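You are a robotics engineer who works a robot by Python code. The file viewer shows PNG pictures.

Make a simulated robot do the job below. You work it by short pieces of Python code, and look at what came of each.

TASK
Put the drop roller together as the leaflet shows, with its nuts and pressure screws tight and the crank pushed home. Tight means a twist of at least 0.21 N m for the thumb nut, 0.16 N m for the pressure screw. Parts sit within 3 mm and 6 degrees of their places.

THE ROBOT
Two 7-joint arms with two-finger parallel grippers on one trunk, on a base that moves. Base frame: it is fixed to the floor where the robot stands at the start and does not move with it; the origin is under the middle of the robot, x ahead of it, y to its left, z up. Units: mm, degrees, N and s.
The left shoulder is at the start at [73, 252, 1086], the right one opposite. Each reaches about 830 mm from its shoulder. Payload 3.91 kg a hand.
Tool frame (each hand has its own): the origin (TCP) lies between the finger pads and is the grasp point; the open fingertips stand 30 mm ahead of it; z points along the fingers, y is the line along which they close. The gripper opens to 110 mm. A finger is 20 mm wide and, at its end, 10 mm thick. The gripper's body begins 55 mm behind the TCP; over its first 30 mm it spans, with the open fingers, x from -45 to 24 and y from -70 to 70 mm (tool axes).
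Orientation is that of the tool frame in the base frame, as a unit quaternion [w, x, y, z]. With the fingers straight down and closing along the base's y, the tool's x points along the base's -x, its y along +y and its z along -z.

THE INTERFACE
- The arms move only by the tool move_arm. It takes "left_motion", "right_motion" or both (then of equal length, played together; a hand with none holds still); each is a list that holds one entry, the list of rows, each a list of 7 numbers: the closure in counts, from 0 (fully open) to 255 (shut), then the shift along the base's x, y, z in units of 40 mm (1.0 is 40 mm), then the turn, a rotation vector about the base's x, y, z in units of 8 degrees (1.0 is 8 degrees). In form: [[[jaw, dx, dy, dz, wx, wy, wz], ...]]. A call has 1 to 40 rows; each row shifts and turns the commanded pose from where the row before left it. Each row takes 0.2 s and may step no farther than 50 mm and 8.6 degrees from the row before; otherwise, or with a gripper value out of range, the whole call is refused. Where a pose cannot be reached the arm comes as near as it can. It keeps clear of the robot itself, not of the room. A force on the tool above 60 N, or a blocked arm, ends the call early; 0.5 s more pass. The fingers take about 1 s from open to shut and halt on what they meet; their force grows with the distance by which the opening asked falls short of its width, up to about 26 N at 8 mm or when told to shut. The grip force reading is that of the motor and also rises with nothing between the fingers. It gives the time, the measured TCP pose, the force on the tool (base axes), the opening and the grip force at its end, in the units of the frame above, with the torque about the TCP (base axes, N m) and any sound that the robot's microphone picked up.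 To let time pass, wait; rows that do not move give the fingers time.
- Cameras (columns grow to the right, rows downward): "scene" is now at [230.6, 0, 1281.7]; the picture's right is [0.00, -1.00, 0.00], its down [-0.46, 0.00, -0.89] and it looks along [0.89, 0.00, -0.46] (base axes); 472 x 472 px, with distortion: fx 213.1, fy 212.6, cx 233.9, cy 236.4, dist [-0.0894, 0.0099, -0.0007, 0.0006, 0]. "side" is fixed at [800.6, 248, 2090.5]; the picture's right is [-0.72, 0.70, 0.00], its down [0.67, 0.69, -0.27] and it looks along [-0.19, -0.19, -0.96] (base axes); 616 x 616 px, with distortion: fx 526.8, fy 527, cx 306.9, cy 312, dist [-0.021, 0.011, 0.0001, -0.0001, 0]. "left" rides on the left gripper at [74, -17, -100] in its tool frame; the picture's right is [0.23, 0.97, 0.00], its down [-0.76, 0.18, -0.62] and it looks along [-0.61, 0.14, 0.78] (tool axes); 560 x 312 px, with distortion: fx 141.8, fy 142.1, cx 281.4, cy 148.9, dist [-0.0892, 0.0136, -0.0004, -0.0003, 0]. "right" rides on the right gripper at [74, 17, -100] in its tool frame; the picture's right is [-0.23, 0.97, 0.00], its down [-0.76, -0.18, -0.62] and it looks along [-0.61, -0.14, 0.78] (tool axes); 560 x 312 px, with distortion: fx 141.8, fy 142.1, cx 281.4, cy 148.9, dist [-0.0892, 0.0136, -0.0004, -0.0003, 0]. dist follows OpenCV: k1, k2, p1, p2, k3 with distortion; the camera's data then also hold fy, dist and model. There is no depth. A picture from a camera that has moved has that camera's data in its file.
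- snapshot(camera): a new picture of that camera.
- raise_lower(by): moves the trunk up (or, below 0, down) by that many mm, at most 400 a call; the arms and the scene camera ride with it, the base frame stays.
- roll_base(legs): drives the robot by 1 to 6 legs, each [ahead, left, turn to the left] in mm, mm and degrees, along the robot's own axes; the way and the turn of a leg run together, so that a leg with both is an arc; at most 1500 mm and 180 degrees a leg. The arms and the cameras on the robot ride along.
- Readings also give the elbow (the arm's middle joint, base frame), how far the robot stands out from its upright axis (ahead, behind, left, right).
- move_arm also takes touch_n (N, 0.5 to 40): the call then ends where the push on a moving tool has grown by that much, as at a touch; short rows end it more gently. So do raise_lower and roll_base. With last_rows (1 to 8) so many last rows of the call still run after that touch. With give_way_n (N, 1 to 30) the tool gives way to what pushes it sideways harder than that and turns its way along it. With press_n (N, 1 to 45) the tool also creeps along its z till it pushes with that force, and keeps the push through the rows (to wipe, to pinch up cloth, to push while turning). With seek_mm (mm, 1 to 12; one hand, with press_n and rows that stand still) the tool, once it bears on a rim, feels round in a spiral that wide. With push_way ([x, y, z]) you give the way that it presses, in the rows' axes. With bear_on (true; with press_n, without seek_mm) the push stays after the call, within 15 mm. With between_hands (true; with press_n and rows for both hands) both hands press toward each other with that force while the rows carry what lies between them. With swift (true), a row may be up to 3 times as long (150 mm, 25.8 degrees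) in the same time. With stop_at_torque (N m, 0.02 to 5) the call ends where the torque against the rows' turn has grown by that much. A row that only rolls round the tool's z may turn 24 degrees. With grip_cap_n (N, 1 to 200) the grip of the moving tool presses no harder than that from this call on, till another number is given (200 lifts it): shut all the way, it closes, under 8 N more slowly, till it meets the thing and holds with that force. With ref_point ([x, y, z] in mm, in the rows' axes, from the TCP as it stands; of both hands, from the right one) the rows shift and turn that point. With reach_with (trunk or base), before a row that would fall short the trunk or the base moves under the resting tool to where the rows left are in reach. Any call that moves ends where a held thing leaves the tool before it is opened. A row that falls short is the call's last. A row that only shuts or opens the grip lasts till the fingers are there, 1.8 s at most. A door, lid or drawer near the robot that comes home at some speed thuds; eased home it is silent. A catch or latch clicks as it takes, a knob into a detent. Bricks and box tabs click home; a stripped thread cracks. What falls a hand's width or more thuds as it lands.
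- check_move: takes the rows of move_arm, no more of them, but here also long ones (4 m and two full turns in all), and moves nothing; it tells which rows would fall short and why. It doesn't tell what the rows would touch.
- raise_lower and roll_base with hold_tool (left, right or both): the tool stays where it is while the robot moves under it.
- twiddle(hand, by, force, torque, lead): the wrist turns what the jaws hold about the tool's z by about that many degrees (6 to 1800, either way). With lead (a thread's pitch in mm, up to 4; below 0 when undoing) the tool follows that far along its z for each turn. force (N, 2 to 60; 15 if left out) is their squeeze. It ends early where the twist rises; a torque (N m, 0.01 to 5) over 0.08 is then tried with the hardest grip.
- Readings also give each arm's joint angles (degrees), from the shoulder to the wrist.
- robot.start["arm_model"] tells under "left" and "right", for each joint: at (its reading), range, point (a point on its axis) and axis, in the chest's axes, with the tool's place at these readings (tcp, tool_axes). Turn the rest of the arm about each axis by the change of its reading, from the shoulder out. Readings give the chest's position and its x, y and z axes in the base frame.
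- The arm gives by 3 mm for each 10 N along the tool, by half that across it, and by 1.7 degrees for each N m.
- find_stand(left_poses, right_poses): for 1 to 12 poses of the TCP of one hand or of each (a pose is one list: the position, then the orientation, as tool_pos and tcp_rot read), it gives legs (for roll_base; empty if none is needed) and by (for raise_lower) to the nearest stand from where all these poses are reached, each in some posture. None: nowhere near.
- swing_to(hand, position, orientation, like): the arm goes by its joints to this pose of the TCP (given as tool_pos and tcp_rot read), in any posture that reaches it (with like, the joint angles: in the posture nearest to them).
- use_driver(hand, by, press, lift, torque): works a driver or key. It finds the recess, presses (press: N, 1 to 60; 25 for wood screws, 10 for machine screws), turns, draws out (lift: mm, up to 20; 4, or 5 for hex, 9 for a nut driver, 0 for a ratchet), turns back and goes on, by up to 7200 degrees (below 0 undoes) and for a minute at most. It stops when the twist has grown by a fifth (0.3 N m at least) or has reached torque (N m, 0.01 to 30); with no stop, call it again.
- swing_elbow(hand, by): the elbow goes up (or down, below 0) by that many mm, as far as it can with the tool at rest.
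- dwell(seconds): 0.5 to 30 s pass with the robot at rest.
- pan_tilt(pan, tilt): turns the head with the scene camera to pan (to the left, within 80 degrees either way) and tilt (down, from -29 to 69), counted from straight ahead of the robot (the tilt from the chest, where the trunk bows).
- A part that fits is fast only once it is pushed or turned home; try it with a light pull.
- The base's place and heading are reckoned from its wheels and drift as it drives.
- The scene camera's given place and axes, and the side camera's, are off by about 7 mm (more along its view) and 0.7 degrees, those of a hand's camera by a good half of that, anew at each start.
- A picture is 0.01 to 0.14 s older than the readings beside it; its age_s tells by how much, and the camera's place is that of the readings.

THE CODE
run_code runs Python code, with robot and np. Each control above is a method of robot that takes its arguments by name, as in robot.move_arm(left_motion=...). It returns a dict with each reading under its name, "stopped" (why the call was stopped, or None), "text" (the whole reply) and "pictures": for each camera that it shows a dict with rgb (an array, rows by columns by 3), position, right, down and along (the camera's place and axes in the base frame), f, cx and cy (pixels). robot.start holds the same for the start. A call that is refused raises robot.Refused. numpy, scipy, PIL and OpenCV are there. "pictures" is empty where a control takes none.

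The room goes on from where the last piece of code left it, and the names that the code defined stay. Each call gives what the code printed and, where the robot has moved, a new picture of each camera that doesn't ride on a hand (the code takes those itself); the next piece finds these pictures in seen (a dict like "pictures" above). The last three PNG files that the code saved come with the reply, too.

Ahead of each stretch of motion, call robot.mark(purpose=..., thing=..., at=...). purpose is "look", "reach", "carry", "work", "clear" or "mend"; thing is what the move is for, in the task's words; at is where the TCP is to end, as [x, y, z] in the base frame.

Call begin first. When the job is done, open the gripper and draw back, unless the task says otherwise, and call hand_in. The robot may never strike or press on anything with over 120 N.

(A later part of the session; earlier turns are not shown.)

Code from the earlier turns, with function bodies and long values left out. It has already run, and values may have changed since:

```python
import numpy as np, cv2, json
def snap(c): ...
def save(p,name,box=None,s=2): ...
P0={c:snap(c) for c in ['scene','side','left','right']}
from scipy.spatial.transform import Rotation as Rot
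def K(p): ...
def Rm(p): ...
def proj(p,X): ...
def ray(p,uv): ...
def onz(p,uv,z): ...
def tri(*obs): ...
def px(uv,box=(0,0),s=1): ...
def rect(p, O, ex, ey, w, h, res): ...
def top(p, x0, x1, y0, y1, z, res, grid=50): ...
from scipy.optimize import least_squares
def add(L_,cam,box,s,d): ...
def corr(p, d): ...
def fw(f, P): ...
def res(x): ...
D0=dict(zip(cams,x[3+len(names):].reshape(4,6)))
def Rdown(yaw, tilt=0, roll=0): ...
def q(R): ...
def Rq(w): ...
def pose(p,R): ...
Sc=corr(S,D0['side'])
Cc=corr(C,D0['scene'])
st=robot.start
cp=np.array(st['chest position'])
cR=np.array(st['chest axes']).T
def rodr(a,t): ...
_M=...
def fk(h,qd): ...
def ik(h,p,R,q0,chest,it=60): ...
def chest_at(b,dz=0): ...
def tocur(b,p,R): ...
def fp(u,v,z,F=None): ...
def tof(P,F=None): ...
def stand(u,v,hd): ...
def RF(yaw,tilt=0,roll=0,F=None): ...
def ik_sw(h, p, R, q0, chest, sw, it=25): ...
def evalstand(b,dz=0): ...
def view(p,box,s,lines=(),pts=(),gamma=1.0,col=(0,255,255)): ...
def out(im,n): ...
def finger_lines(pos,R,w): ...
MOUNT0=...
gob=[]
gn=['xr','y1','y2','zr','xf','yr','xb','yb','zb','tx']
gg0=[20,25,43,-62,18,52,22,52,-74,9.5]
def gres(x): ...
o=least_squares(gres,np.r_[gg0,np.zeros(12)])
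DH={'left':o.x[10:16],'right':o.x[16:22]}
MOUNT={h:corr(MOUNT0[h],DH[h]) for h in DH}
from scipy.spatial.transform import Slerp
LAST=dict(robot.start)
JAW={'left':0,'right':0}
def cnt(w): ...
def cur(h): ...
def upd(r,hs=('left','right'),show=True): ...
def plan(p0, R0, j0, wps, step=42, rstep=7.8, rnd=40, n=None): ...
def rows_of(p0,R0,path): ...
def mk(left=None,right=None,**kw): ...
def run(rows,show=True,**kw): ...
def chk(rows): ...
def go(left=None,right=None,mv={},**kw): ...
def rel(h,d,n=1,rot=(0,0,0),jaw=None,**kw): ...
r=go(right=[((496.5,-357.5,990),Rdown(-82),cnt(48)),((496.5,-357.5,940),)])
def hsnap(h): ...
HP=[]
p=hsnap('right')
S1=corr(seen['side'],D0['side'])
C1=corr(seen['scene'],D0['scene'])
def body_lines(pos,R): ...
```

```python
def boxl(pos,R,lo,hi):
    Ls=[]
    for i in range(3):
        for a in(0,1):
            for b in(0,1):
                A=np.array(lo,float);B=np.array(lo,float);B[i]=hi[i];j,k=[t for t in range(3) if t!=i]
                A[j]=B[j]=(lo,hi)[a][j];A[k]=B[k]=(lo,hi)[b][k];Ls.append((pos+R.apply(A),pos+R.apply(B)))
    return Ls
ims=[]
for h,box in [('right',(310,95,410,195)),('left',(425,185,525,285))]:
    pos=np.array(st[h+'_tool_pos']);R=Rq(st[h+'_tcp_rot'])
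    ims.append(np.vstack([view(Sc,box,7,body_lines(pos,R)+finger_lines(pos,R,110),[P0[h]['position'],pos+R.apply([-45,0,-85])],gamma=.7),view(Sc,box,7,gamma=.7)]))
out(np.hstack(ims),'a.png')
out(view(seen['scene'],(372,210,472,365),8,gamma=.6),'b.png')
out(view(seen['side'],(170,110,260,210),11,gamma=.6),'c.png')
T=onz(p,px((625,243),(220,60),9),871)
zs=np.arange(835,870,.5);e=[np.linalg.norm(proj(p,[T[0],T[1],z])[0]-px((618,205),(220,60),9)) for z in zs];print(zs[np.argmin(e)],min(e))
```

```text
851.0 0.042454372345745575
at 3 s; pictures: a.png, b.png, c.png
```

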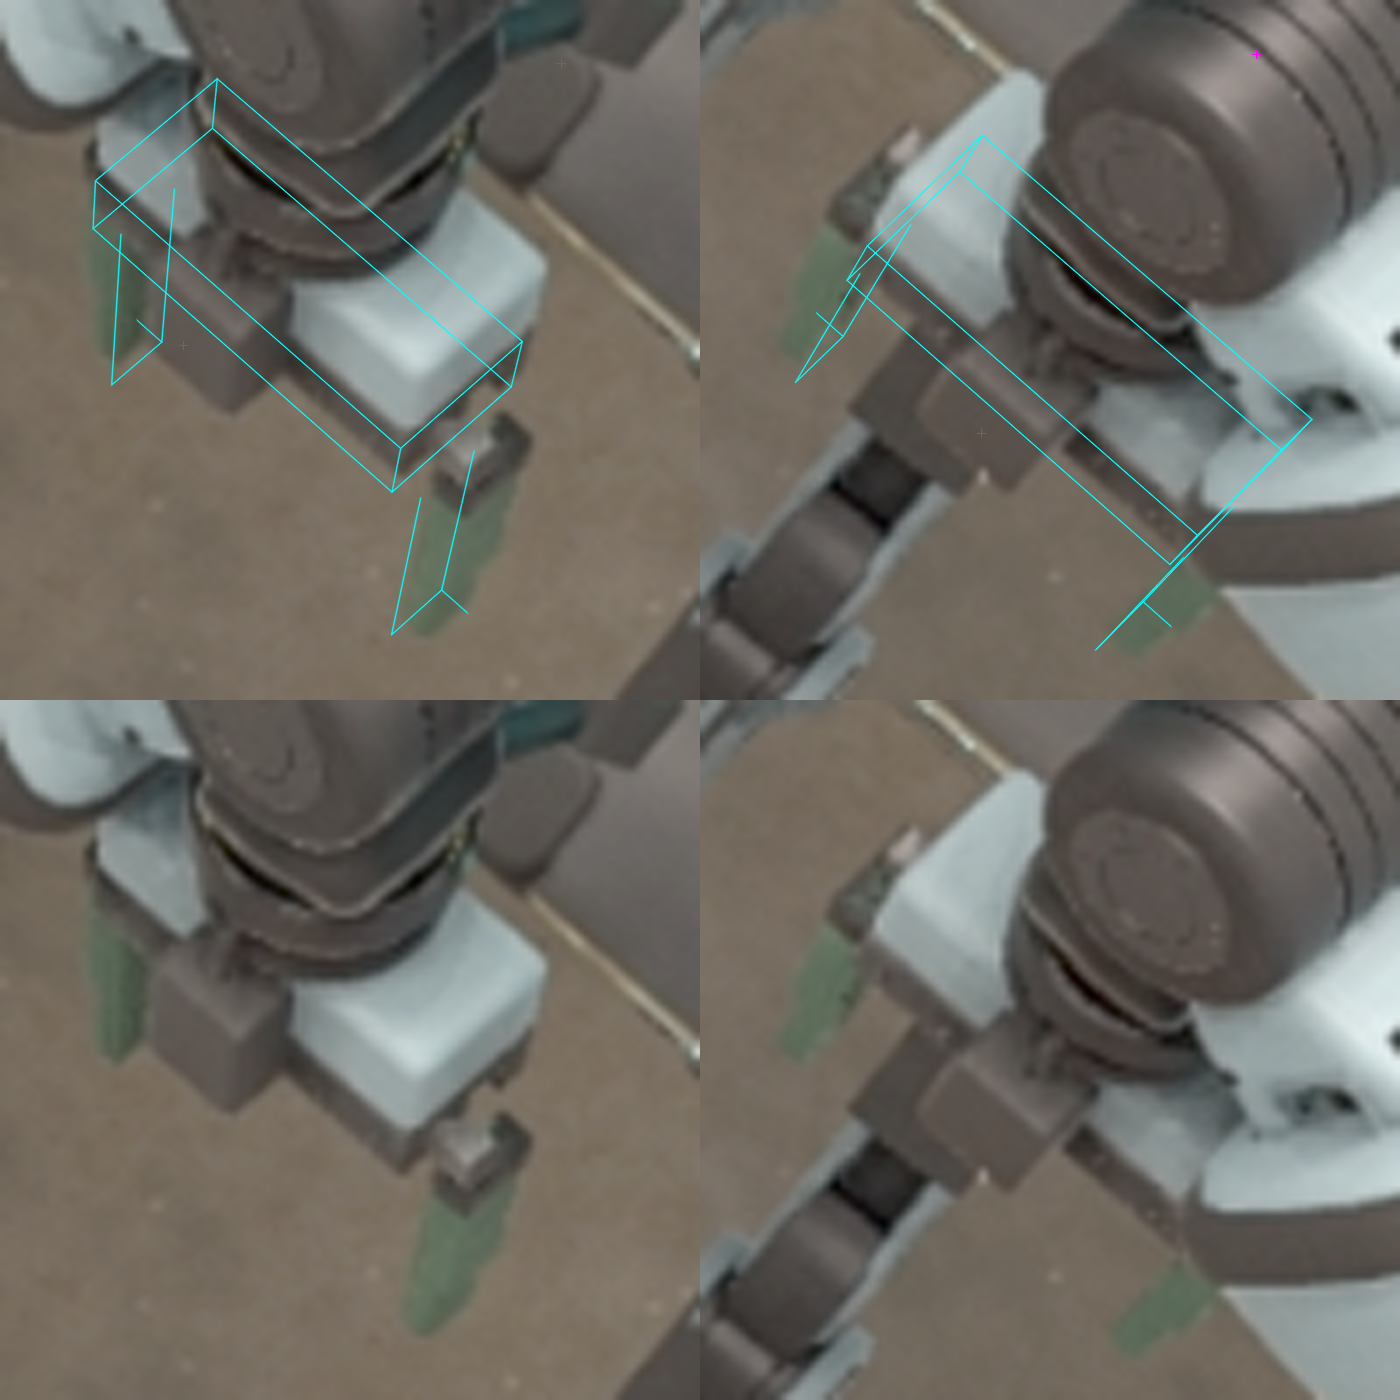

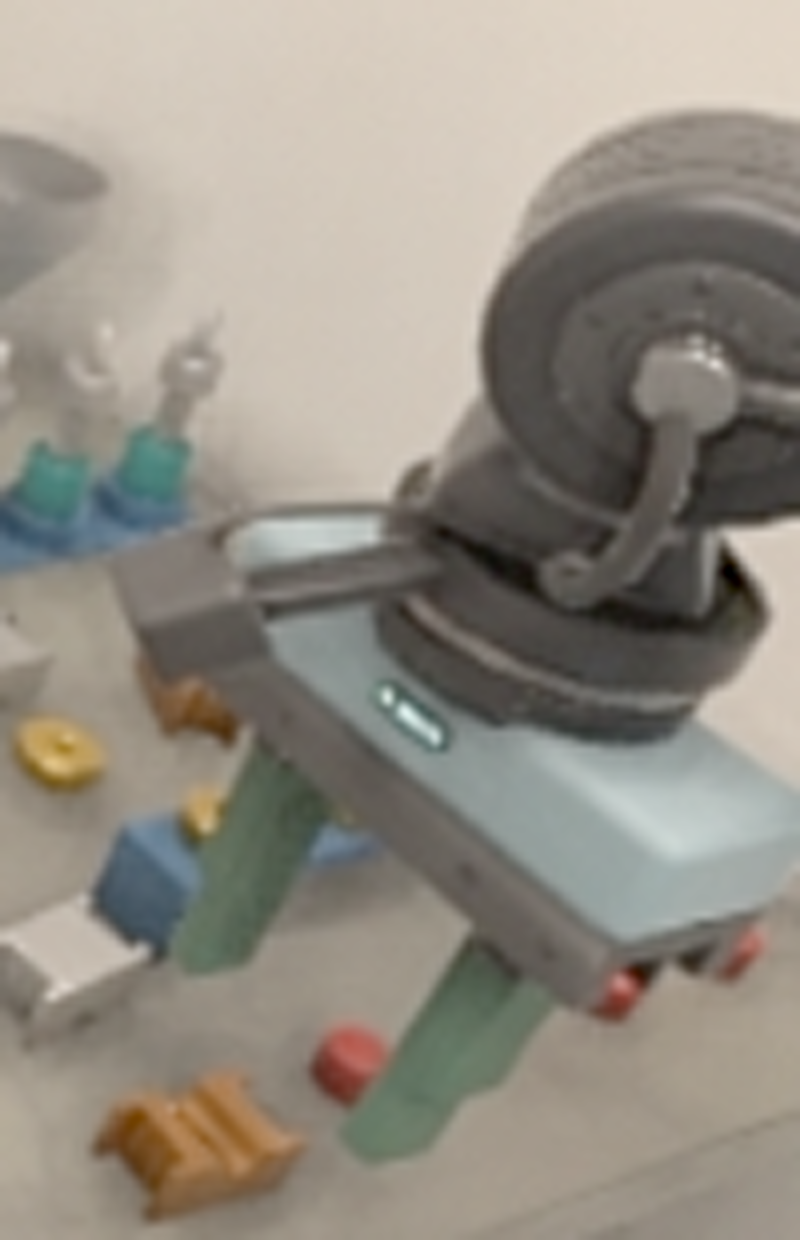

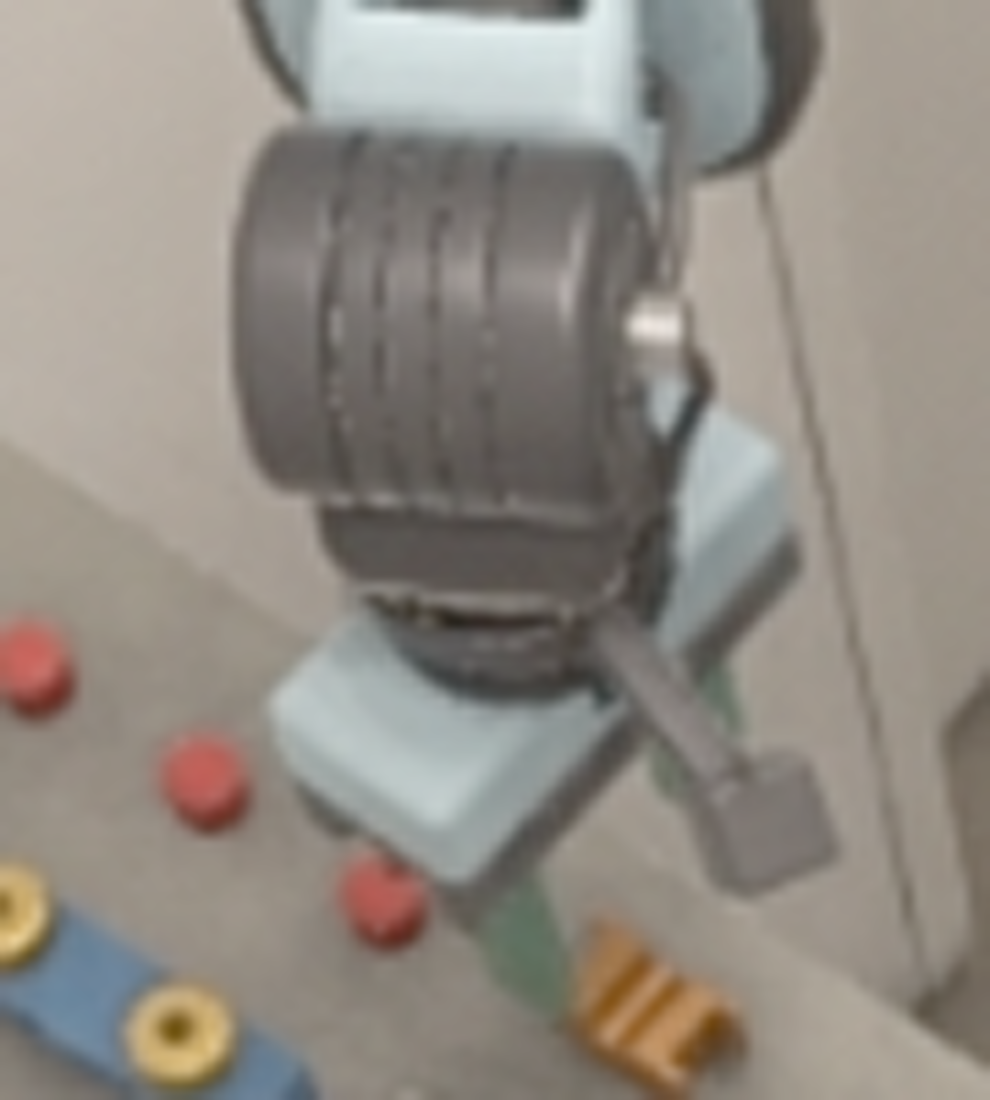

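```python
def gorel(h,wps,p=None,**kw):
    # waypoints given in the frame of the hand picture p (its implied tool pose is taken as the present one)
    p0,R0=(p['tp'],p['tR']) if p is not None else cur(h)
    mv=kw.pop('mv',{});tail=kw.pop('tail',[])
    rows={h:rows_of(p0,R0,plan(p0,R0,JAW[h],wps,**kw))+tail};t=chk(rows)
    if 'every row is in reach' not in t: print('NOT RUN:',t);return None
    return run(rows,**mv)
def grip(h,j=255,**kw): return run({h:[[j,0,0,0,0,0,0]]},**kw)
robot.mark(purpose='reach',thing='lower bearing',at=[501.8,-358.4,890])
gorel('right',[((501.8,-358.4,915),Rdown(-82),cnt(42)),((501.8,-358.4,890),)],p,step=25)
grip('right')
pg=hsnap('right');out(view(pg,(220,60,360,190),8,finger_lines(pg['tp'],pg['tR'],pg['w']),gamma=.7),'a.png');print(pg['tp'])
```

```text
t 4.5 stopped: None
  right pos [ 503.2 -355.9  888.8] uvz [ -88.4 -544.1  888.8] yaw,roll,tilt [-82.1  -0.1   0.1] F [0.2, 0.0, 0.1] T [0.01, -0.02, 0.03] w 42.0 0.0
    q [124.0, 62.8, -95.2, 104.0, -89.3, 87.6, -56.8] elbow uvz [-368.7 -674.6 1090.9]
   {"right joints allow a turn about the tool's z of": [230.0, -110.0]}
t 5.0 stopped: None
  right pos [ 501.4 -354.8  890.3] uvz [ -89.9 -542.7  890.3] yaw,roll,tilt [-82.1  -0.1   0.2] F [0.5, 0.1, 0.8] T [-0.01, 0.05, -0.02] w 24.0 26.1
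    q [124.1, 62.8, -95.1, 104.0, -89.2, 87.7, -56.8] elbow uvz [-367.3 -670.7 1092.4]
   {'left_mean force': [0.38, 0.15, -0.1], 'right_mean force': [-0.22, -0.17, 0.28], "right joints allow a turn about the tool's z of": [230.0, -110.0]}
[ 503.1 -357.8  891. ]
at 5 s; pictures: scene, side, a.png
```

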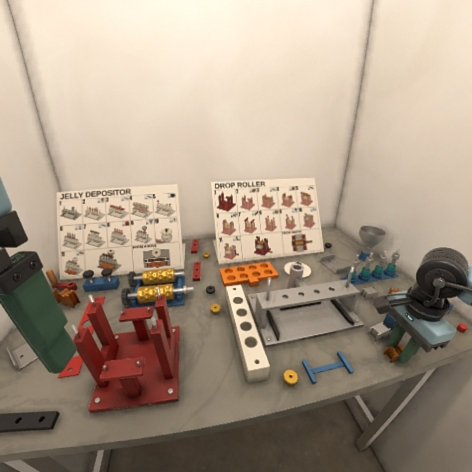

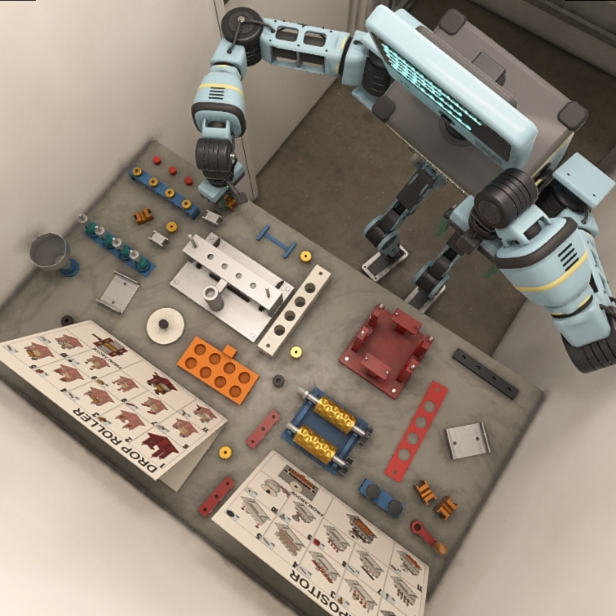

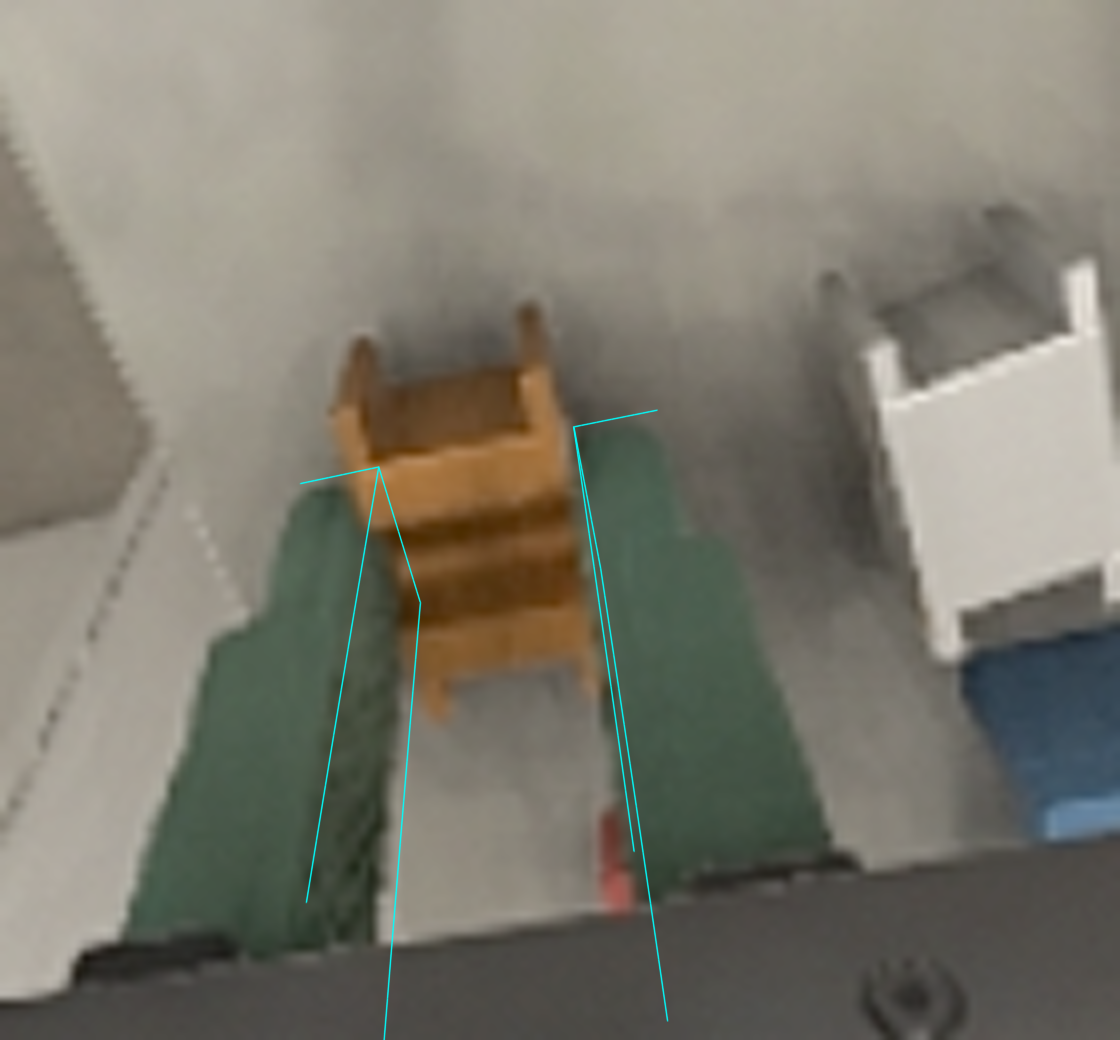

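```python
def chest_now(): return np.array(LAST['chest position'],float),np.array(LAST['chest axes'],float).T
def simq(h,q0,path,chest,Wt=np.ones(7),kn=0,qrest=None,sub=4):
    cp_,cR_=chest;qq=np.array(q0,float);rg=_M[h]['rg'];outp=[]
    for p_,R_,*_ in path:
        pl=cR_.T@(p_-cp_);Rl=cR_.T@R_.as_matrix()
        for k in range(sub+2):
            pp,RR,pts,axs=fk(h,qq)
            e=np.r_[pl-pp,200*cv2.Rodrigues(Rl@RR.T)[0].ravel()]
            if k<sub: e=e/(sub-k)
            J=np.vstack([np.cross(axs,pp-pts).T,200*axs.T]);Wi=np.diag(1/Wt)
            Ji=Wi@J.T@np.linalg.inv(J@Wi@J.T+4*np.eye(6));dq=Ji@e
            if kn and k<sub: dq+=(np.eye(7)-Ji@J)@(kn/sub*np.radians(qrest-qq))
            qq=np.clip(qq+np.degrees(dq),rg[:,0],rg[:,1])
        outp.append((qq.copy(),cp_+cR_@fk(h,qq)[2][3]))
    return outp
path=plan(np.array(st['right_tool_pos']),Rq(st['right_tcp_rot']),0,[((496.5,-357.5,990),Rdown(-82),cnt(48)),((496.5,-357.5,940),)])
path2=plan(path[-1][0],path[-1][1],0,[((501,-355,891),)])
for kn in (0,.1):
    o1=simq('right',st['right_joint angles'],path+path2,(cp,cR),kn=kn,qrest=_M['right']['rg'].mean(1));print(o1[len(path)-1],o1[-1])
```

```text
(array([126.1,  63.7, -89.1, 104.9, -86.3,  94.9, -56.6]), array([ 247.1, -537.1, 1102.1])) (array([121.4,  63.1, -91.6, 104.5, -90. ,  89. , -56.6]), array([ 250.6, -535.4, 1086.6]))
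(array([104.5,  61. , -61.2, 104.9, -94. , 105.9, -56.7]), array([ 254.5, -530.4, 1047.6])) (array([ 97.7,  60.3, -60.8, 104.5, -98.8, 101.3, -57.6]), array([ 251.7, -528.3, 1025.4]))
at 5 s; pictures: none, as the robot has not moved
```

```python
def pred(h,wps,**kw):
    pa=plan(*cur(h),JAW[h],wps,**kw);o=simq(h,LAST[h+'_joint angles'],pa,chest_now())
    E=tof(np.array([e for _,e in o]));E=np.atleast_2d(E);Q=np.array([a for a,_ in o]);rg=_M[h]['rg']
    print(h,'elbow v range',E[:,1].min().round(),E[:,1].max().round(),'z min',E[:,2].min().round(),'end',E[-1],'q end',Q[-1],'margin',np.minimum(Q-rg[:,0],rg[:,1]-Q).min(0).round())
    return Q,E
pred('left',[((430,180,1110),Rdown(0,20))]);
pred('left',[((420,180,1100),Rdown(0,0))]);
pred('left',[((470,200,1100),Rdown(0,15))]);
```

```text
left elbow v range 287.0 292.0 z min 1168.0 end [-113.6  292.1 1167.8] q end [ 136.9   43.5  -67.9  122.2  -81.9  107.9 -100.6] margin [25. 65. 79. 22. 82.  0. 71.]
left elbow v range 276.0 285.0 z min 1160.0 end [-103.   275.8 1160. ] q end [ 134.6   40.5  -69.1  111.8  -67.6  112.9 -102.1] margin [25. 63. 78. 25. 96.  0. 70.]
left elbow v range 288.0 294.0 z min 1154.0 end [-110.9  293.8 1154.1] q end [ 134.    44.   -69.4  113.1  -83.4  108.3 -110. ] margin [25. 65. 78. 25. 81.  0. 62.]
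at 5 s; pictures: none, as the robot has not moved
```

```python
Wl=[((420,165,1100),Rdown(0,0),cnt(70))]
pred('left',Wl)
robot.mark(purpose='carry',thing='lower bearing',at=[497,134,1075])
go(left=Wl,right=[((502,-358,935),),((490,-340,960),Rdown(-62))])
r=upd(robot.raise_lower(by=150));print(r['text'])
```

```text
left elbow v range 263.0 284.0 z min 1163.0 end [ -98.2  263.5 1163.5] q end [ 135.    38.2  -69.7  111.2  -67.6  112.2 -100.5] margin [25. 61. 77. 25. 96.  0. 71.]
t 6.7 stopped: None
  left pos [ 420.8  164.1 1099. ] uvz [ -71.5  -17.9 1099. ] yaw,roll,tilt [-0.1  0.3 -0.2] F [0.8, -0.7, 0.1] T [-0.01, -0.01, 0.03] w 70.0 0.0
    q [146.0, 40.0, -83.5, 110.8, -63.2, 103.8, -104.9] elbow uvz [-120.   275.3 1202.8]
  right pos [ 490.3 -341.3  958.8] uvz [ -98.3 -527.3  958.8] yaw,roll,tilt [-61.6   0.2   0. ] F [0.2, -0.1, -2.3] T [-0.04, 0.04, -0.01] w 24.0 25.7
    q [131.2, 62.5, -92.0, 106.5, -83.3, 95.3, -74.1] elbow uvz [-368.8 -669.1 1116.7]
   {"left joints allow a turn about the tool's z of": [70.0, -280.0], "right joints allow a turn about the tool's z of": [240.0, -90.0]}
t 9.1 stopped: None
  left pos [ 422.5  164.8 1248.1] uvz [ -69.7  -17.5 1248.1] yaw,roll,tilt [-0.   0.1 -0.2] F [-0.3, -0.7, 0.2] T [-0.02, -0.05, 0.01] w 70.0 0.1
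    q [109.4, 33.9, -67.9, 100.2, -77.0, 115.0, -109.3] elbow uvz [-139.7  251.1 1302.6]
  right pos [ 493.3 -342.5 1108.3] uvz [ -95.6 -529.1 1108.3] yaw,roll,tilt [-61.6   0.3  -0.2] F [0.5, 0.1, -1.8] T [-0.01, 0.0, 0.05] w 24.0 26.3
    q [92.3, 53.3, -69.3, 92.6, -94.4, 103.9, -80.4] elbow uvz [-377.1 -636.4 1224.1]
time: 9.1
left_tool_pos: [422.5, 164.8, 1248.1]
left_tcp_rot: [-0.002, 0.0, 1.0, 0.001]
left_wrist_force: [-0.3, -0.7, 0.2]
left_torque: [-0.02, -0.05, 0.01]
left_gripper_width: 70.0
left_grip_force: 0.1
left_joint angles: [109.4, 33.9, -67.9, 100.2, -77.0, 115.0, -109.3]
left_elbow: [303.2, 415.4, 1302.6]
right_tool_pos: [493.3, -342.5, 1108.3]
right_tcp_rot: [0.0, 0.512, 0.859, 0.003]
right_wrist_force: [0.5, 0.1, -1.8]
right_torque: [-0.01, 0.0, 0.05]
right_gripper_width: 24.0
right_grip_force: 26.3
right_joint angles: [92.3, 53.3, -69.3, 92.6, -94.4, 103.9, -80.4]
right_elbow: [237.0, -500.9, 1224.1]
trunk travel left (down, up): [-500.0, 14.0]
robot x, y, heading: [-1.1, -0.9, -0.2]
stands out: [552.0, 280.0, 489.0, 577.0]
chest position: [-4.2, 0.8, 1250.9]
chest axes: [[0.9823, 0.0, -0.1872], [0.0, 1.0, 0.0002], [0.1872, -0.0002, 0.9823]]
head pan, tilt: [0.0, 27.1]
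at 9 s; pictures: scene, side
```

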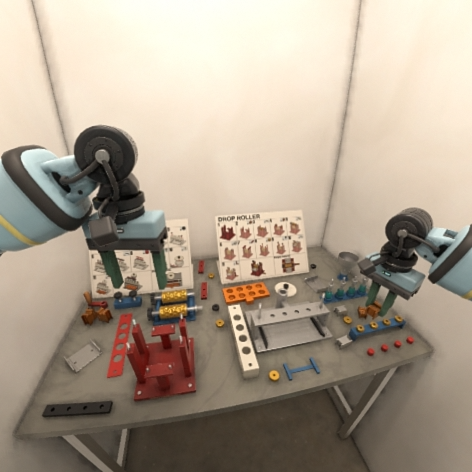

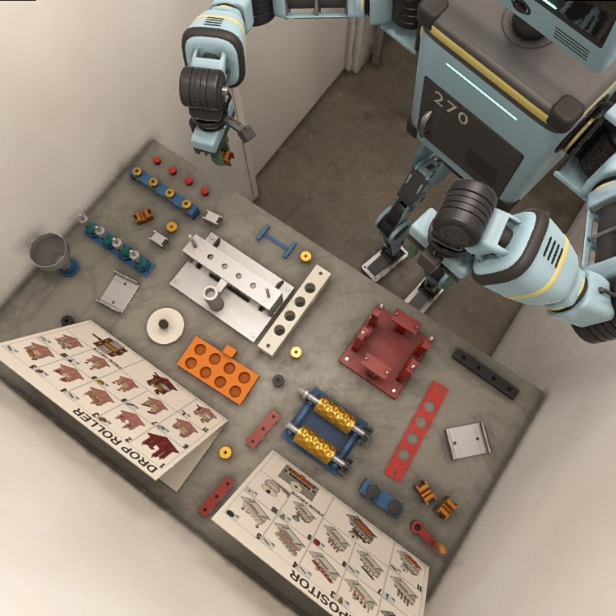

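```python
cp_low,cR_low=cp.copy(),cR.copy()
cp,cR=chest_now()
Q0={'left':[105,40,-90,90,-85,88,-90],'right':[105,40,-90,90,-85,88,-90]}
KP=[('right','C',(62,-699,890),-31),('right','g1',(88,-628,890),-89),('right','g2',(-37,-553,890),-83),('right','hLhi',(0,62,1075),0),('right','hLlo',(0,62,950),0),('right','hRhi',(0,-62,1075),0),('right','nutN',(-87,-294,883),0),('right','nutM',(127,-172,883),0),('right','cap1',(316,-130,883),-6),('right','tr2',(258,-616,883),10),('right','stNR',(-36,-62,1050),0),('right','stNL',(-36,62,1050),0),('right','trF',(62,0,975),0),
('left','A',(223,304,905),169),('left','B',(222,248,905),67),('left','rol1',(193,-11,905),90),('left','rol2',(275,-12,905),90),('left','mid',(0,0,1090),90),('left','midlo',(0,0,950),90),('left','hLhi',(0,62,1090),0),('left','hLlo',(0,62,980),0),('left','hRhi',(0,-62,1090),0),('left','scr',(286,210,925),90),('left','tray',(68,269,885),135),('left','trN',(-62,0,975),0)]
def evalstand(b):
    ch=chest_at(b)
    for h,n,p_,yw in KP:
        ok=[]
        for sw in range(-45,91,15):
            qq,D,el,mar=ik_sw(h,fp(*p_),RF(yw),Q0[h][:6]+[-90+(yw if h=='left' else -yw)],ch,sw);v=tof(el)[1]
            if mar.min()>0 and D<637: ok.append(f"{sw}{'' if -745<v<270 else '!'}")
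        r=robot.find_stand(**{h+'_poses':[pose(*tocur(b,fp(*p_),RF(yw)))]})
        print('  ',h[0],n,round(D),' '.join(ok),'|',r['legs'],r['by'])
for s_ in [(-290,-160,10),(-280,-190,5)]:
    print(s_,np.round(stand(*s_)));evalstand(stand(*s_))
```

```text
(-290, -160, 10) [233. -17.  21.]
   r C 448 -45 -30 -15 15 30 | [] 0.0
   r g1 424 -45 -30 -15 | [] 0.0
   r g2 296 -45 -30 -15 15 | [] 0.0
   r hLhi 521 -30 -15 0 15 30 45 | [] 0.0
   r hLlo 532 -45 -30 -15 0 15 30 | [] -100.0
   r hRhi 414 -15 0 15 30 45 60 75 | [] 0.0
   r nutN 252  | [[0.0, -75.0, 0.0]] 0.0
   r nutM 461 -45 -30 -15 0 15 30 45 | [] 0.0
   r cap1 637 -45 -30 -15 0 15 30 45 | [[75.0, 0.0, 0.0]] -100.0
   r tr2 561  | [] -100.0
   r stNR 394 -15 0 15 30 45 60 75 | [] 0.0
   r stNL 506 -30 -15 0 15 30 45 | [] 0.0
   r trF 506 -45 -30 -15 0 15 30 45 60 | [] 0.0
   l A 601 -45 -30! -15! 0! 15! 30! 45! | [[75.0, 0.0, 0.0]] -100.0
   l B 583 -45 -30! -15! 0! 15! 30! 45! | [] -100.0
   l rol1 544 -45 -30 -15 0 15 30 45 | [] -100.0
   l rol2 622 -45 -30 -15 0 15 30 45 | [[75.0, 0.0, 0.0]] -100.0
   l mid 333 -15! 0! 15! 30! 45 60 | [] 0.0
   l midlo 349 -30! -15! 0! 15! 30 45 | [] 0.0
   l hLhi 322 -15! 0! 15! 30! 45! | [] 0.0
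   l hLlo 329 -30! -15! 0! 15! 30! 45 | [] 0.0
   l hRhi 355 -15 0 15 30 45 60 75 | [] 0.0
   l scr 630 -45 -30 -15 0 15 30 45 | [[75.0, 0.0, 0.0]] -100.0
   l tray 459 -45! -30! -15! 0! 15! 30! | [] 0.0
   l trN 285 -30! -15! 0! 15! 30 45 60 | [] 0.0
(-280, -190, 5) [248. -44.  16.]
   r C 434 -45 -30 -15 | [] 0.0
   r g1 416 -45 -30 -15 0! 15! | [] 0.0
   r g2 289 -45 -30 -15 0! | [] 0.0
   r hLhi 557  | [[0.0, 75.0, 0.0]] 0.0
   r hLlo 567  | [[0.0, 75.0, 0.0]] 0.0
   r hRhi 449 -15 0 15 30 45 60 75 | [] 0.0
   r nutN 275 -45 -30 -15 0 15 30 45 | [] 0.0
   r nutM 488 -45 -30 -15 0 15 30 45 | [] 0.0
   r cap1 662  | [[75.0, 75.0, 0.0]] -100.0
   r tr2 559 0 15 30 | [] -100.0
   r stNR 430 -30 -15 0 15 30 45 60 | [] 0.0
   r stNL 542  | [[0.0, 75.0, 0.0]] 0.0
   r trF 541 -45 -30 -15 0 15 30 | [[0.0, 75.0, 0.0]] 0.0
   l A 584 -45 -30! -15! 0! 15! 30! 45! | [] -200.0
   l B 562 -45 -30! -15! 0! 15! 30! 45! | [] -100.0
   l rol1 509 -45 -30 -15 0 15 30 45 | [] 0.0
   l rol2 587 -45 -30 -15 0 15 30 45 | [[75.0, 0.0, 0.0]] 0.0
   l mid 295 -15! 0! 15! 30 45 | [] 0.0
   l midlo 312 -30! -15! 0! 15! 30 45 | [] 0.0
   l hLhi 289 -15! 0! 15! 30! | [] 0.0
   l hLlo 297 -30! -15! 0! 15! 30! | [] 0.0
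   l hRhi 315 -15 0 15 30 45 60 75 | [] 0.0
   l scr 606 -45 -30 -15 0 15 30 45 | [[75.0, 0.0, 0.0]] -100.0
   l tray 445 -45! -30! -15! 0! 15! 30! | [] 0.0
   l trN 247  | [[0.0, 75.0, 0.0]] 0.0
at 9 s; pictures: scene, side
```

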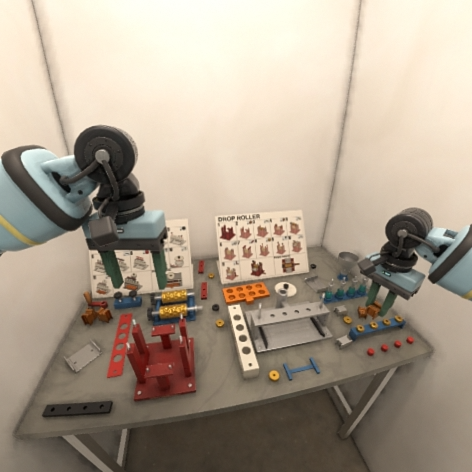

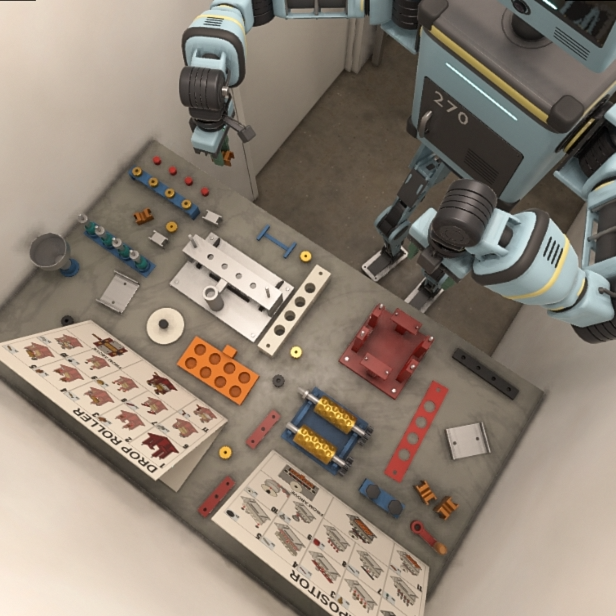

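```python
def ony(p,uv,y):
    d=ray(p,uv);return p['position']+d*(y-p['position'][1])/d[1]
save(seen['side'],'a.png',(340,0,616,330),4)
ch=chest_now()
for wr,tilt in [((300,285,1204),45),((310,280,1200),50)]:
    R=Rdown(0,tilt);tp=np.array(wr)+190*R.as_matrix()[:,2]
    for sw in(-70,-80):
        qq,D,el,mar=ik_sw('left',tp,R,[40,10,-20,120,0,100,-90],ch,sw,it=60);print(tp,sw,qq,D,el,mar)
        qq,D,el,mar=ik_sw('left',tp,R,[40,10,-20,120,-150,100,-90],ch,sw,it=60);print(tp,sw,qq,D,el,mar)
```

```text
[ 434.4  285.  1069.6] -70 [  27.6   19.9   -2.6  137.4 -163.2  106.3 -163.1] 289.61113914516477 [134.4 364.6 955.9] [ 93.6  42.9 144.4   6.6   0.8   8.7   8.9]
[ 434.4  285.  1069.6] -70 [  27.6   19.9   -2.6  137.4 -163.2  106.3 -163.1] 289.61113914516477 [134.4 364.6 955.9] [ 93.6  42.9 144.4   6.6   0.8   8.7   8.9]
[ 434.4  285.  1069.6] -80 [  27.5   10.9    1.8  137.4 -169.   108.6 -172.8] 289.61113914516477 [137.9 316.6 943.2] [ 93.5  33.9 145.2   6.6  -5.    6.4  -0.8]
[ 434.4  285.  1069.6] -80 [  27.5   10.9    1.8  137.4 -169.   108.6 -172.8] 289.61113914516477 [137.9 316.6 943.2] [ 93.5  33.9 145.2   6.6  -5.    6.4  -0.8]
[ 455.5  280.  1077.9] -70 [  28.4   19.4   -4.1  135.4 -165.8  100.2 -163.2] 299.5502347135785 [138.6 361.5 956.5] [ 94.4  42.4 142.9   8.6  -1.8  14.8   8.8]
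[ 455.5  280.  1077.9] -70 [  28.4   19.4   -4.1  135.4 -165.8  100.2 -163.2] 299.5502347135785 [138.6 361.5 956.5] [ 94.4  42.4 142.9   8.6  -1.8  14.8   8.8]
[ 455.5  280.  1077.9] -80 [  28.1   10.5    0.5  135.4 -170.7  102.1 -172.7] 299.5502347135785 [141.  313.8 943.9] [ 94.1  33.5 146.5   8.6  -6.7  12.9  -0.7]
[ 455.5  280.  1077.9] -80 [  28.1   10.5    0.5  135.4 -170.7  102.1 -172.7] 299.5502347135785 [141.  313.8 943.9] [ 94.1  33.5 146.5   8.6  -6.7  12.9  -0.7]
at 9 s; pictures: a.png
```

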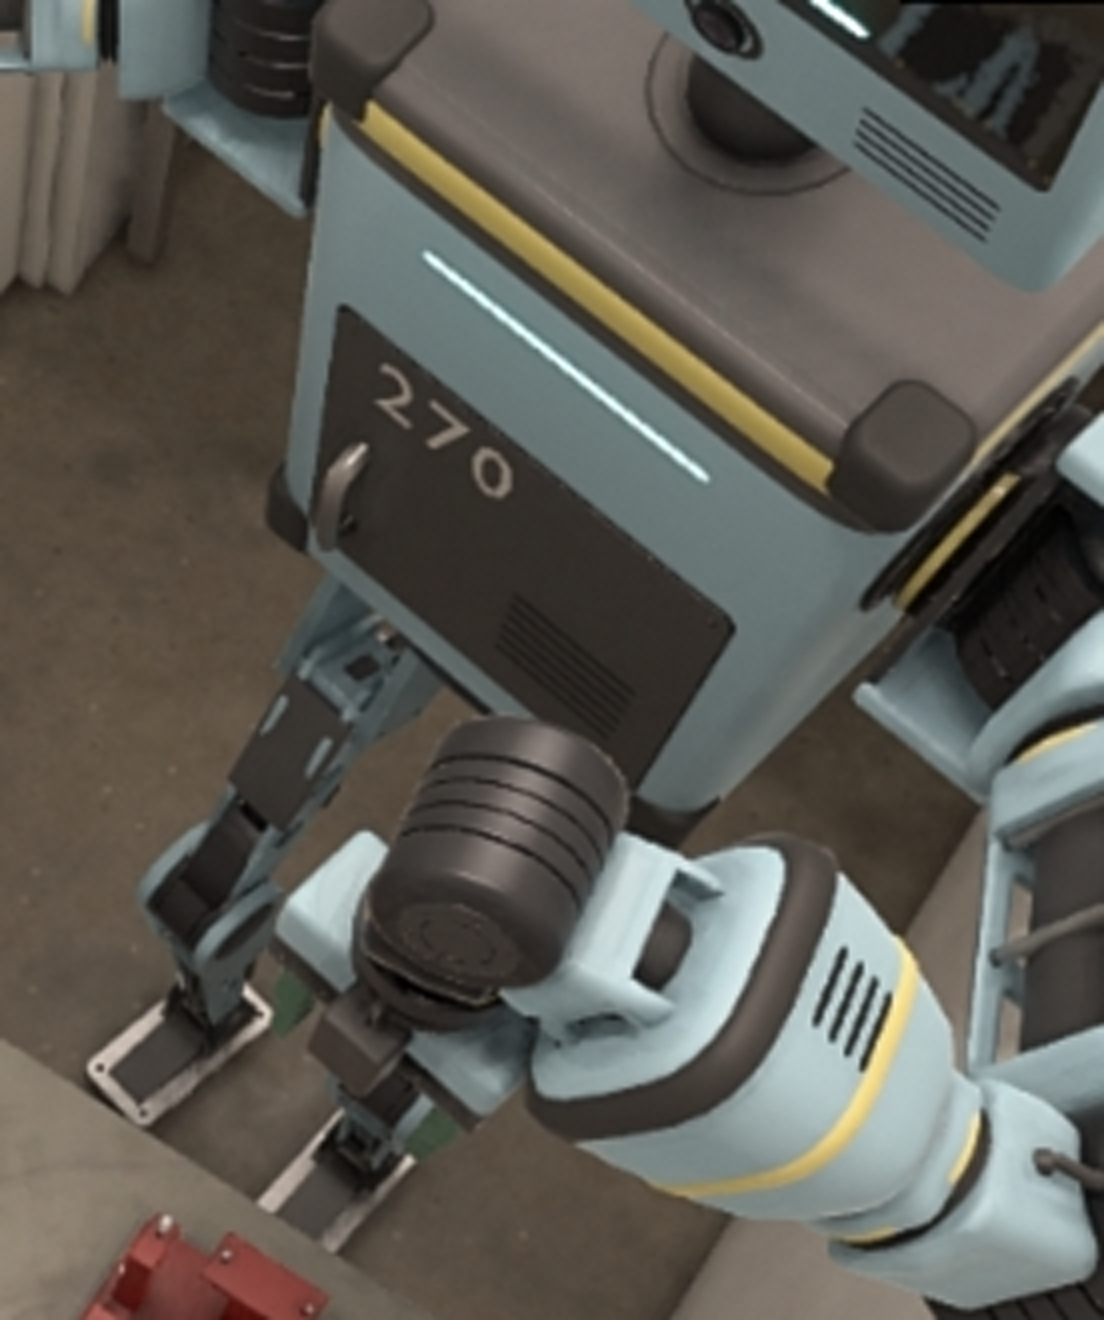

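```python
S2=corr(seen['side'],D0['side'])
for n,uv in [('bar',(570,372)),('panel top',(540,465)),('panel bottom',(470,668))]: print(n,ony(S2,px(uv,(340,0),4),0))
print('knee',ony(S2,px((160,900),(340,0),4),-110),'thigh',ony(S2,px((290,745),(340,0),4),-110))
def armpts(h,qq,ch):
    pp,RR,pts,_=fk(h,qq);W=lambda a:ch[0]+ch[1]@a
    return W(pp),Rot.from_matrix(ch[1]@RR),W(pts[3]),W(pts[5])
bR=stand(-305,-160,15);print(bR)
qp=np.array([32,20,-5,132,-150,100,-75.])
q_now=np.array(LAST['left_joint angles'])
for t in np.linspace(0,1,6):
    tp,R,el,wr=armpts('left',q_now+(qp-q_now)*t,chest_now());print(round(t,1),'tcp',tof(tp),'el',tof(el),'wr',tof(wr),R.as_matrix()[:,2]*10)
print('drive')
for t in np.linspace(0,1,5):
    b=np.array(bR)*t;tp,R,el,wr=armpts('left',qp,chest_at(b));tr,_,er,_=armpts('right',LAST['right_joint angles'],chest_at(b))
    print('L tcp',tof(tp),'cam',tof(tp+R.apply([85,-17,-105])),'el',tof(el),'R tcp',tof(tr),'el',tof(er))
```

```text
bar [ 101.9    0.  1259.3]
panel top [  82.9    0.  1172.1]
panel bottom [ 34.8   0.  924.9]
knee [ 132.4 -110.   565.6] thigh [   4.8 -110.   651.5]
(np.float64(218.19103296128043), np.float64(-19.39948012684036), np.float64(25.83940828535612))
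0.0 tcp [ -71.   -16.8 1247.2] el [-140.7  251.2 1302. ] wr [ -70.5  -17.4 1437.2] [ -0.   0. -10.]
0.2 tcp [ -64.   -49.8 1203.4] el [-132.3  237.7 1228.5] wr [ -81.4  -20.3 1390.3] [ 1.2 -1.4 -9.8]
0.4 tcp [ -55.9  -68.4 1171.8] el [-143.5  228.8 1152.5] wr [ -91.4   -4.9 1347.3] [ 2.5 -2.9 -9.2]
0.6 tcp [ -42.4  -63.2 1146.2] el [-174.9  224.6 1079.6] wr [-101.2   25.5 1303.6] [ 3.9 -4.  -8.3]
0.8 tcp [ -26.5  -26.3 1117.2] el [-225.6  224.7 1015.4] wr [-115.6   66.8 1256.8] [ 5.5 -3.9 -7.3]
1.0 tcp [ -20.4   45.1 1079.1] el [-293.1  228.3  965.6] wr [-140.8  114.5 1208.8] [ 6.9 -2.4 -6.8]
drive
L tcp [ -20.4   45.1 1079.1] cam [-110.9    2.9 1171.8] el [-293.1  228.3  965.6] R tcp [ -98.3 -527.2 1107.1] el [-378.2 -636.6 1224.9]
L tcp [  12.8   84.8 1079.1] cam [ -72.3   32.7 1171.8] el [-278.8  236.2  965.6] R tcp [  -0.2 -492.5 1107.1] el [-266.  -632.8 1224.9]
L tcp [  39.9  122.1 1079.1] cam [ -38.8   60.7 1171.8] el [-266.8  239.7  965.6] R tcp [  92.  -453.1 1107.1] el [-156.4 -622.4 1224.9]
L tcp [  61.4  156.1 1079.1] cam [  -9.9   86.3 1171.8] el [-256.7  238.5  965.6] R tcp [ 177.8 -409.5 1107.1] el [ -49.9 -605.7 1224.9]
L tcp [  77.5  186.3 1079.1] cam [  14.5  108.9 1171.8] el [-247.8  232.4  965.6] R tcp [ 256.8 -362.6 1107.1] el [  52.6 -583.1 1224.9]
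at 9 s; pictures: none, as the robot has not moved
```

```python
qp=np.array([32,17,6,132,-160,100,0.])
for t in np.linspace(0,1,6):
    tp,R,el,wr=armpts('left',q_now+(qp-q_now)*t,chest_now());print(round(t,1),'tcp',tof(tp),'el',tof(el),'wr',tof(wr),R.as_matrix()[:,2]*10)
for t in np.linspace(0,1,5):
    b=np.array(bR)*t;tp,R,el,wr=armpts('left',qp,chest_at(b))
    print('L tcp',tof(tp),'cam',tof(tp+R.apply([85,-17,-105])),'el',tof(el),'wr',tof(wr))
```

```text
0.0 tcp [ -71.   -16.8 1247.2] el [-140.7  251.2 1302. ] wr [ -70.5  -17.4 1437.2] [ -0.   0. -10.]
0.2 tcp [ -58.7  -52.9 1216.3] el [-131.4  234.9 1229.3] wr [ -84.4  -17.1 1401.2] [ 1.7 -1.6 -9.7]
0.4 tcp [ -41.1  -67.6 1198.8] el [-141.9  223.6 1153.1] wr [ -92.8    5.8 1366.3] [ 3.4 -3.3 -8.8]
0.6 tcp [ -15.2  -47.3 1183.1] el [-173.1  217.3 1079.1] wr [ -98.7   46.8 1325.5] [ 5.2 -4.  -7.5]
0.8 tcp [   9.5   16.8 1154.4] el [-224.5  215.4 1013.5] wr [-110.7   99.8 1276.1] [ 7.  -3.1 -6.4]
1.0 tcp [   9.1  122.9 1107. ] el [-293.9  217.2  962.1] wr [-138.1  158.  1222. ] [ 8.  -0.4 -6.1]
L tcp [   9.1  122.9 1107. ] cam [ -19.6  138.2 1239.3] el [-293.9  217.2  962.1] wr [-138.1  158.  1222. ]
L tcp [  33.3  165.5 1107. ] cam [   3.2  177.5 1239.3] el [-278.4  225.1  962.1] wr [-116.9  183.8 1222. ]
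L tcp [  51.3  204.6 1107. ] cam [  20.   213.  1239.3] el [-265.1  228.7  962.1] wr [-100.   205.8 1222. ]
L tcp [  63.4  239.3 1107. ] cam [  31.3  244.2 1239.3] el [-253.7  227.7  962.1] wr [ -87.1  223.6 1222. ]
L tcp [  70.1  269.3 1107. ] cam [  37.7  270.5 1239.3] el [-243.7  222.   962.1] wr [ -77.6  236.7 1222. ]
at 9 s; pictures: none, as the robot has not moved
```

```python
QPARK=np.array([32,17,3,132,-160,100,0.])
tp,R,el,wr=armpts('left',QPARK,chest_now())
robot.mark(purpose='clear',thing='left arm, away from the wall and the frame',at=tp.tolist())
r=upd(robot.swing_to(hand='left',position=tp.tolist(),orientation=q(R),like=QPARK.tolist()));print(LAST['stands out'])
```

```text
t 11.3 stopped: stopped (left hand): the arm was blocked (forearm on something outside); the commanded pose is now the measured one
  left pos [ 464.8  196.8 1165.4] uvz [ -22.1    6.  1165.4] yaw,roll,tilt [ 61.  -17.2  -0.4] F [-0.4, 0.4, 0.4] T [0.02, -0.02, 0.0] w 70.0 0.1
    q [88.9, 43.5, -57.2, 110.6, -99.2, 101.5, -57.4] elbow uvz [-162.4  305.6 1212.8]
  right pos [ 491.  -343.2 1109.4] uvz [ -98.  -529.3 1109.4] yaw,roll,tilt [-61.6   0.4  -0.2] F [-0.1, -0.4, -1.5] T [0.02, 0.01, -0.01] w 24.0 26.3
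    q [92.3, 53.3, -69.3, 92.5, -94.4, 103.8, -80.5] elbow uvz [-375.6 -637.1 1226.2]
   {'the left forearm leant on something, up to 23 N': '', 'stops so far': 1, 'stopped (left hand)': 'the arm was blocked (forearm on something outside); the commanded pose is now the measured one'}
[551.0, 280.0, 540.0, 578.0]
at 11 s; pictures: scene, side
```

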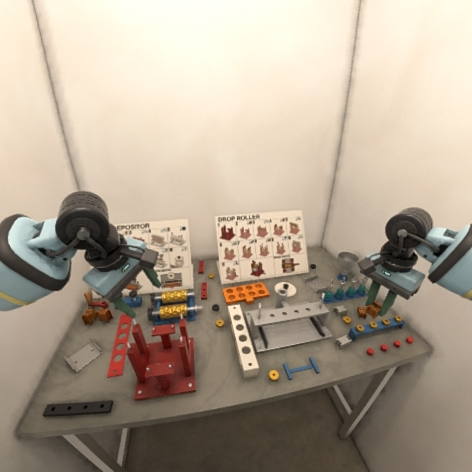

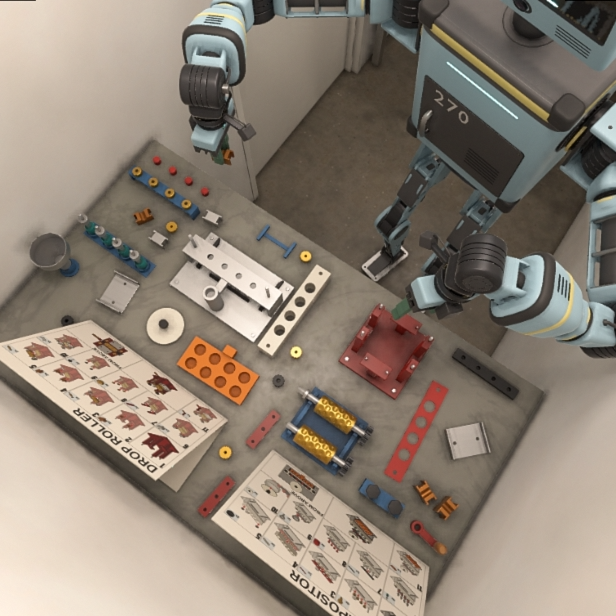

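```python
Wl=[((520,175,1150),Rdown(65,0,-8)),((598,182,1090),Rdown(72))]
Q,E=pred('left',Wl);print(E)
bR=stand(-320,-205,25);print(bR)
for t in np.linspace(0,1,6):
    b=np.array(bR)*t;tp,R,el,wr=armpts('left',Q[-1],chest_at(b));tr,_,er,_=armpts('right',LAST['right_joint angles'],chest_at(b))
    print('L tcp',tof(tp),'el',tof(el),'R tcp',tof(tr),'el',tof(er))
print(chk(mk(left=Wl)))
KP=[k for k in KP if k[0]=='right']+[('right','rol1',(193,-11,915),-90),('right','mid',(0,0,1090),-90),('right','midlo',(0,0,950),-90),('right','nutR',(43,-622,883),0)]
evalstand(bR)
```

```text
left elbow v range 167.0 285.0 z min 1214.0 end [-120.9  167.1 1220.3] q end [  93.6   19.4  -68.3   58.6 -106.   102.7  -71.9] margin [ 76.  42.  79.  39.  58.  10. 100.]
[[-151.9  285.3 1214.2]
 [-137.2  249.6 1219.1]
 [-129.7  223.6 1219.5]
 [-124.8  199.2 1218.5]
 [-121.9  177.8 1219.3]
 [-120.9  167.1 1220.3]]
(np.float64(211.92122103423654), np.float64(-66.41744965338944), np.float64(35.83940828535612))
L tcp [ 105.5  -32.8 1086.5] el [-120.8  167.9 1217.7] R tcp [ -97.9 -527.5 1107.1] el [-378.2 -636.6 1224.9]
L tcp [ 131.4   23.2 1086.5] el [-118.2  194.1 1217.7] R tcp [  -8.6 -493.  1107.1] el [-273.2 -636.3 1224.9]
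L tcp [ 147.8   76.9 1086.5] el [-121.2  215.3 1217.7] R tcp [  73.3 -452.7 1107.1] el [-171.3 -627.9 1224.9]
L tcp [ 155.   127.2 1086.5] el [-129.1  231.  1217.7] R tcp [ 147.2 -407.6 1107.1] el [ -73.6 -611.9 1224.9]
L tcp [ 153.6  172.9 1086.5] el [-141.2  240.4 1217.7] R tcp [ 212.6 -358.7 1107.1] el [  19.  -588.9 1224.9]
L tcp [ 144.2  213.1 1086.5] el [-156.7  243.3 1217.7] R tcp [ 269.  -307.  1107.1] el [ 105.7 -559.6 1224.9]
every row is in reach
   r C 413 -45 -30 -15 0! 15! 30! | [] 0.0
   r g1 389 -45 -30 -15 0! 15! 30! | [] 0.0
   r g2 266 -45 -30 -15 0 15! 30! | [] 0.0
   r hLhi 528 -30 -15 0 15 30 45 60 | [] -100.0
   r hLlo 538 -45 -30 -15 0 15 30 45 60 | [] -100.0
   r hRhi 416 -15 0 15 30 45 60 75 | [] 0.0
   r nutN 246  | [[-75.0, 0.0, 0.0]] 0.0
   r nutM 449 -45 -30 -15 0 15 30 45 | [] 0.0
   r cap1 620 -45 -30 -15 0 15 30 45 | [[75.0, 0.0, 0.0]] -100.0
   r tr2 525 -15 0 15 30 | [] -100.0
   r stNR 399 -15 0 15 30 45 60 75 | [] 0.0
   r stNL 515 -30 -15 0 15 30 45 60 | [] 0.0
   r trF 507 -45 -30 -15 0 15 30 45 60 | [] 0.0
   r rol1 589 -45 -30 -15 0 15 30 45 | [[75.0, 75.0, 0.0]] 0.0
   r mid 472 -15 0 15 30 45 60 75 | [] 0.0
   r midlo 483 -45 -30 -15 0 15 30 45 60 | [] 0.0
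   r nutR 357 -30 -15 0 15! 30! | [] 0.0
at 11 s; pictures: scene, side
```

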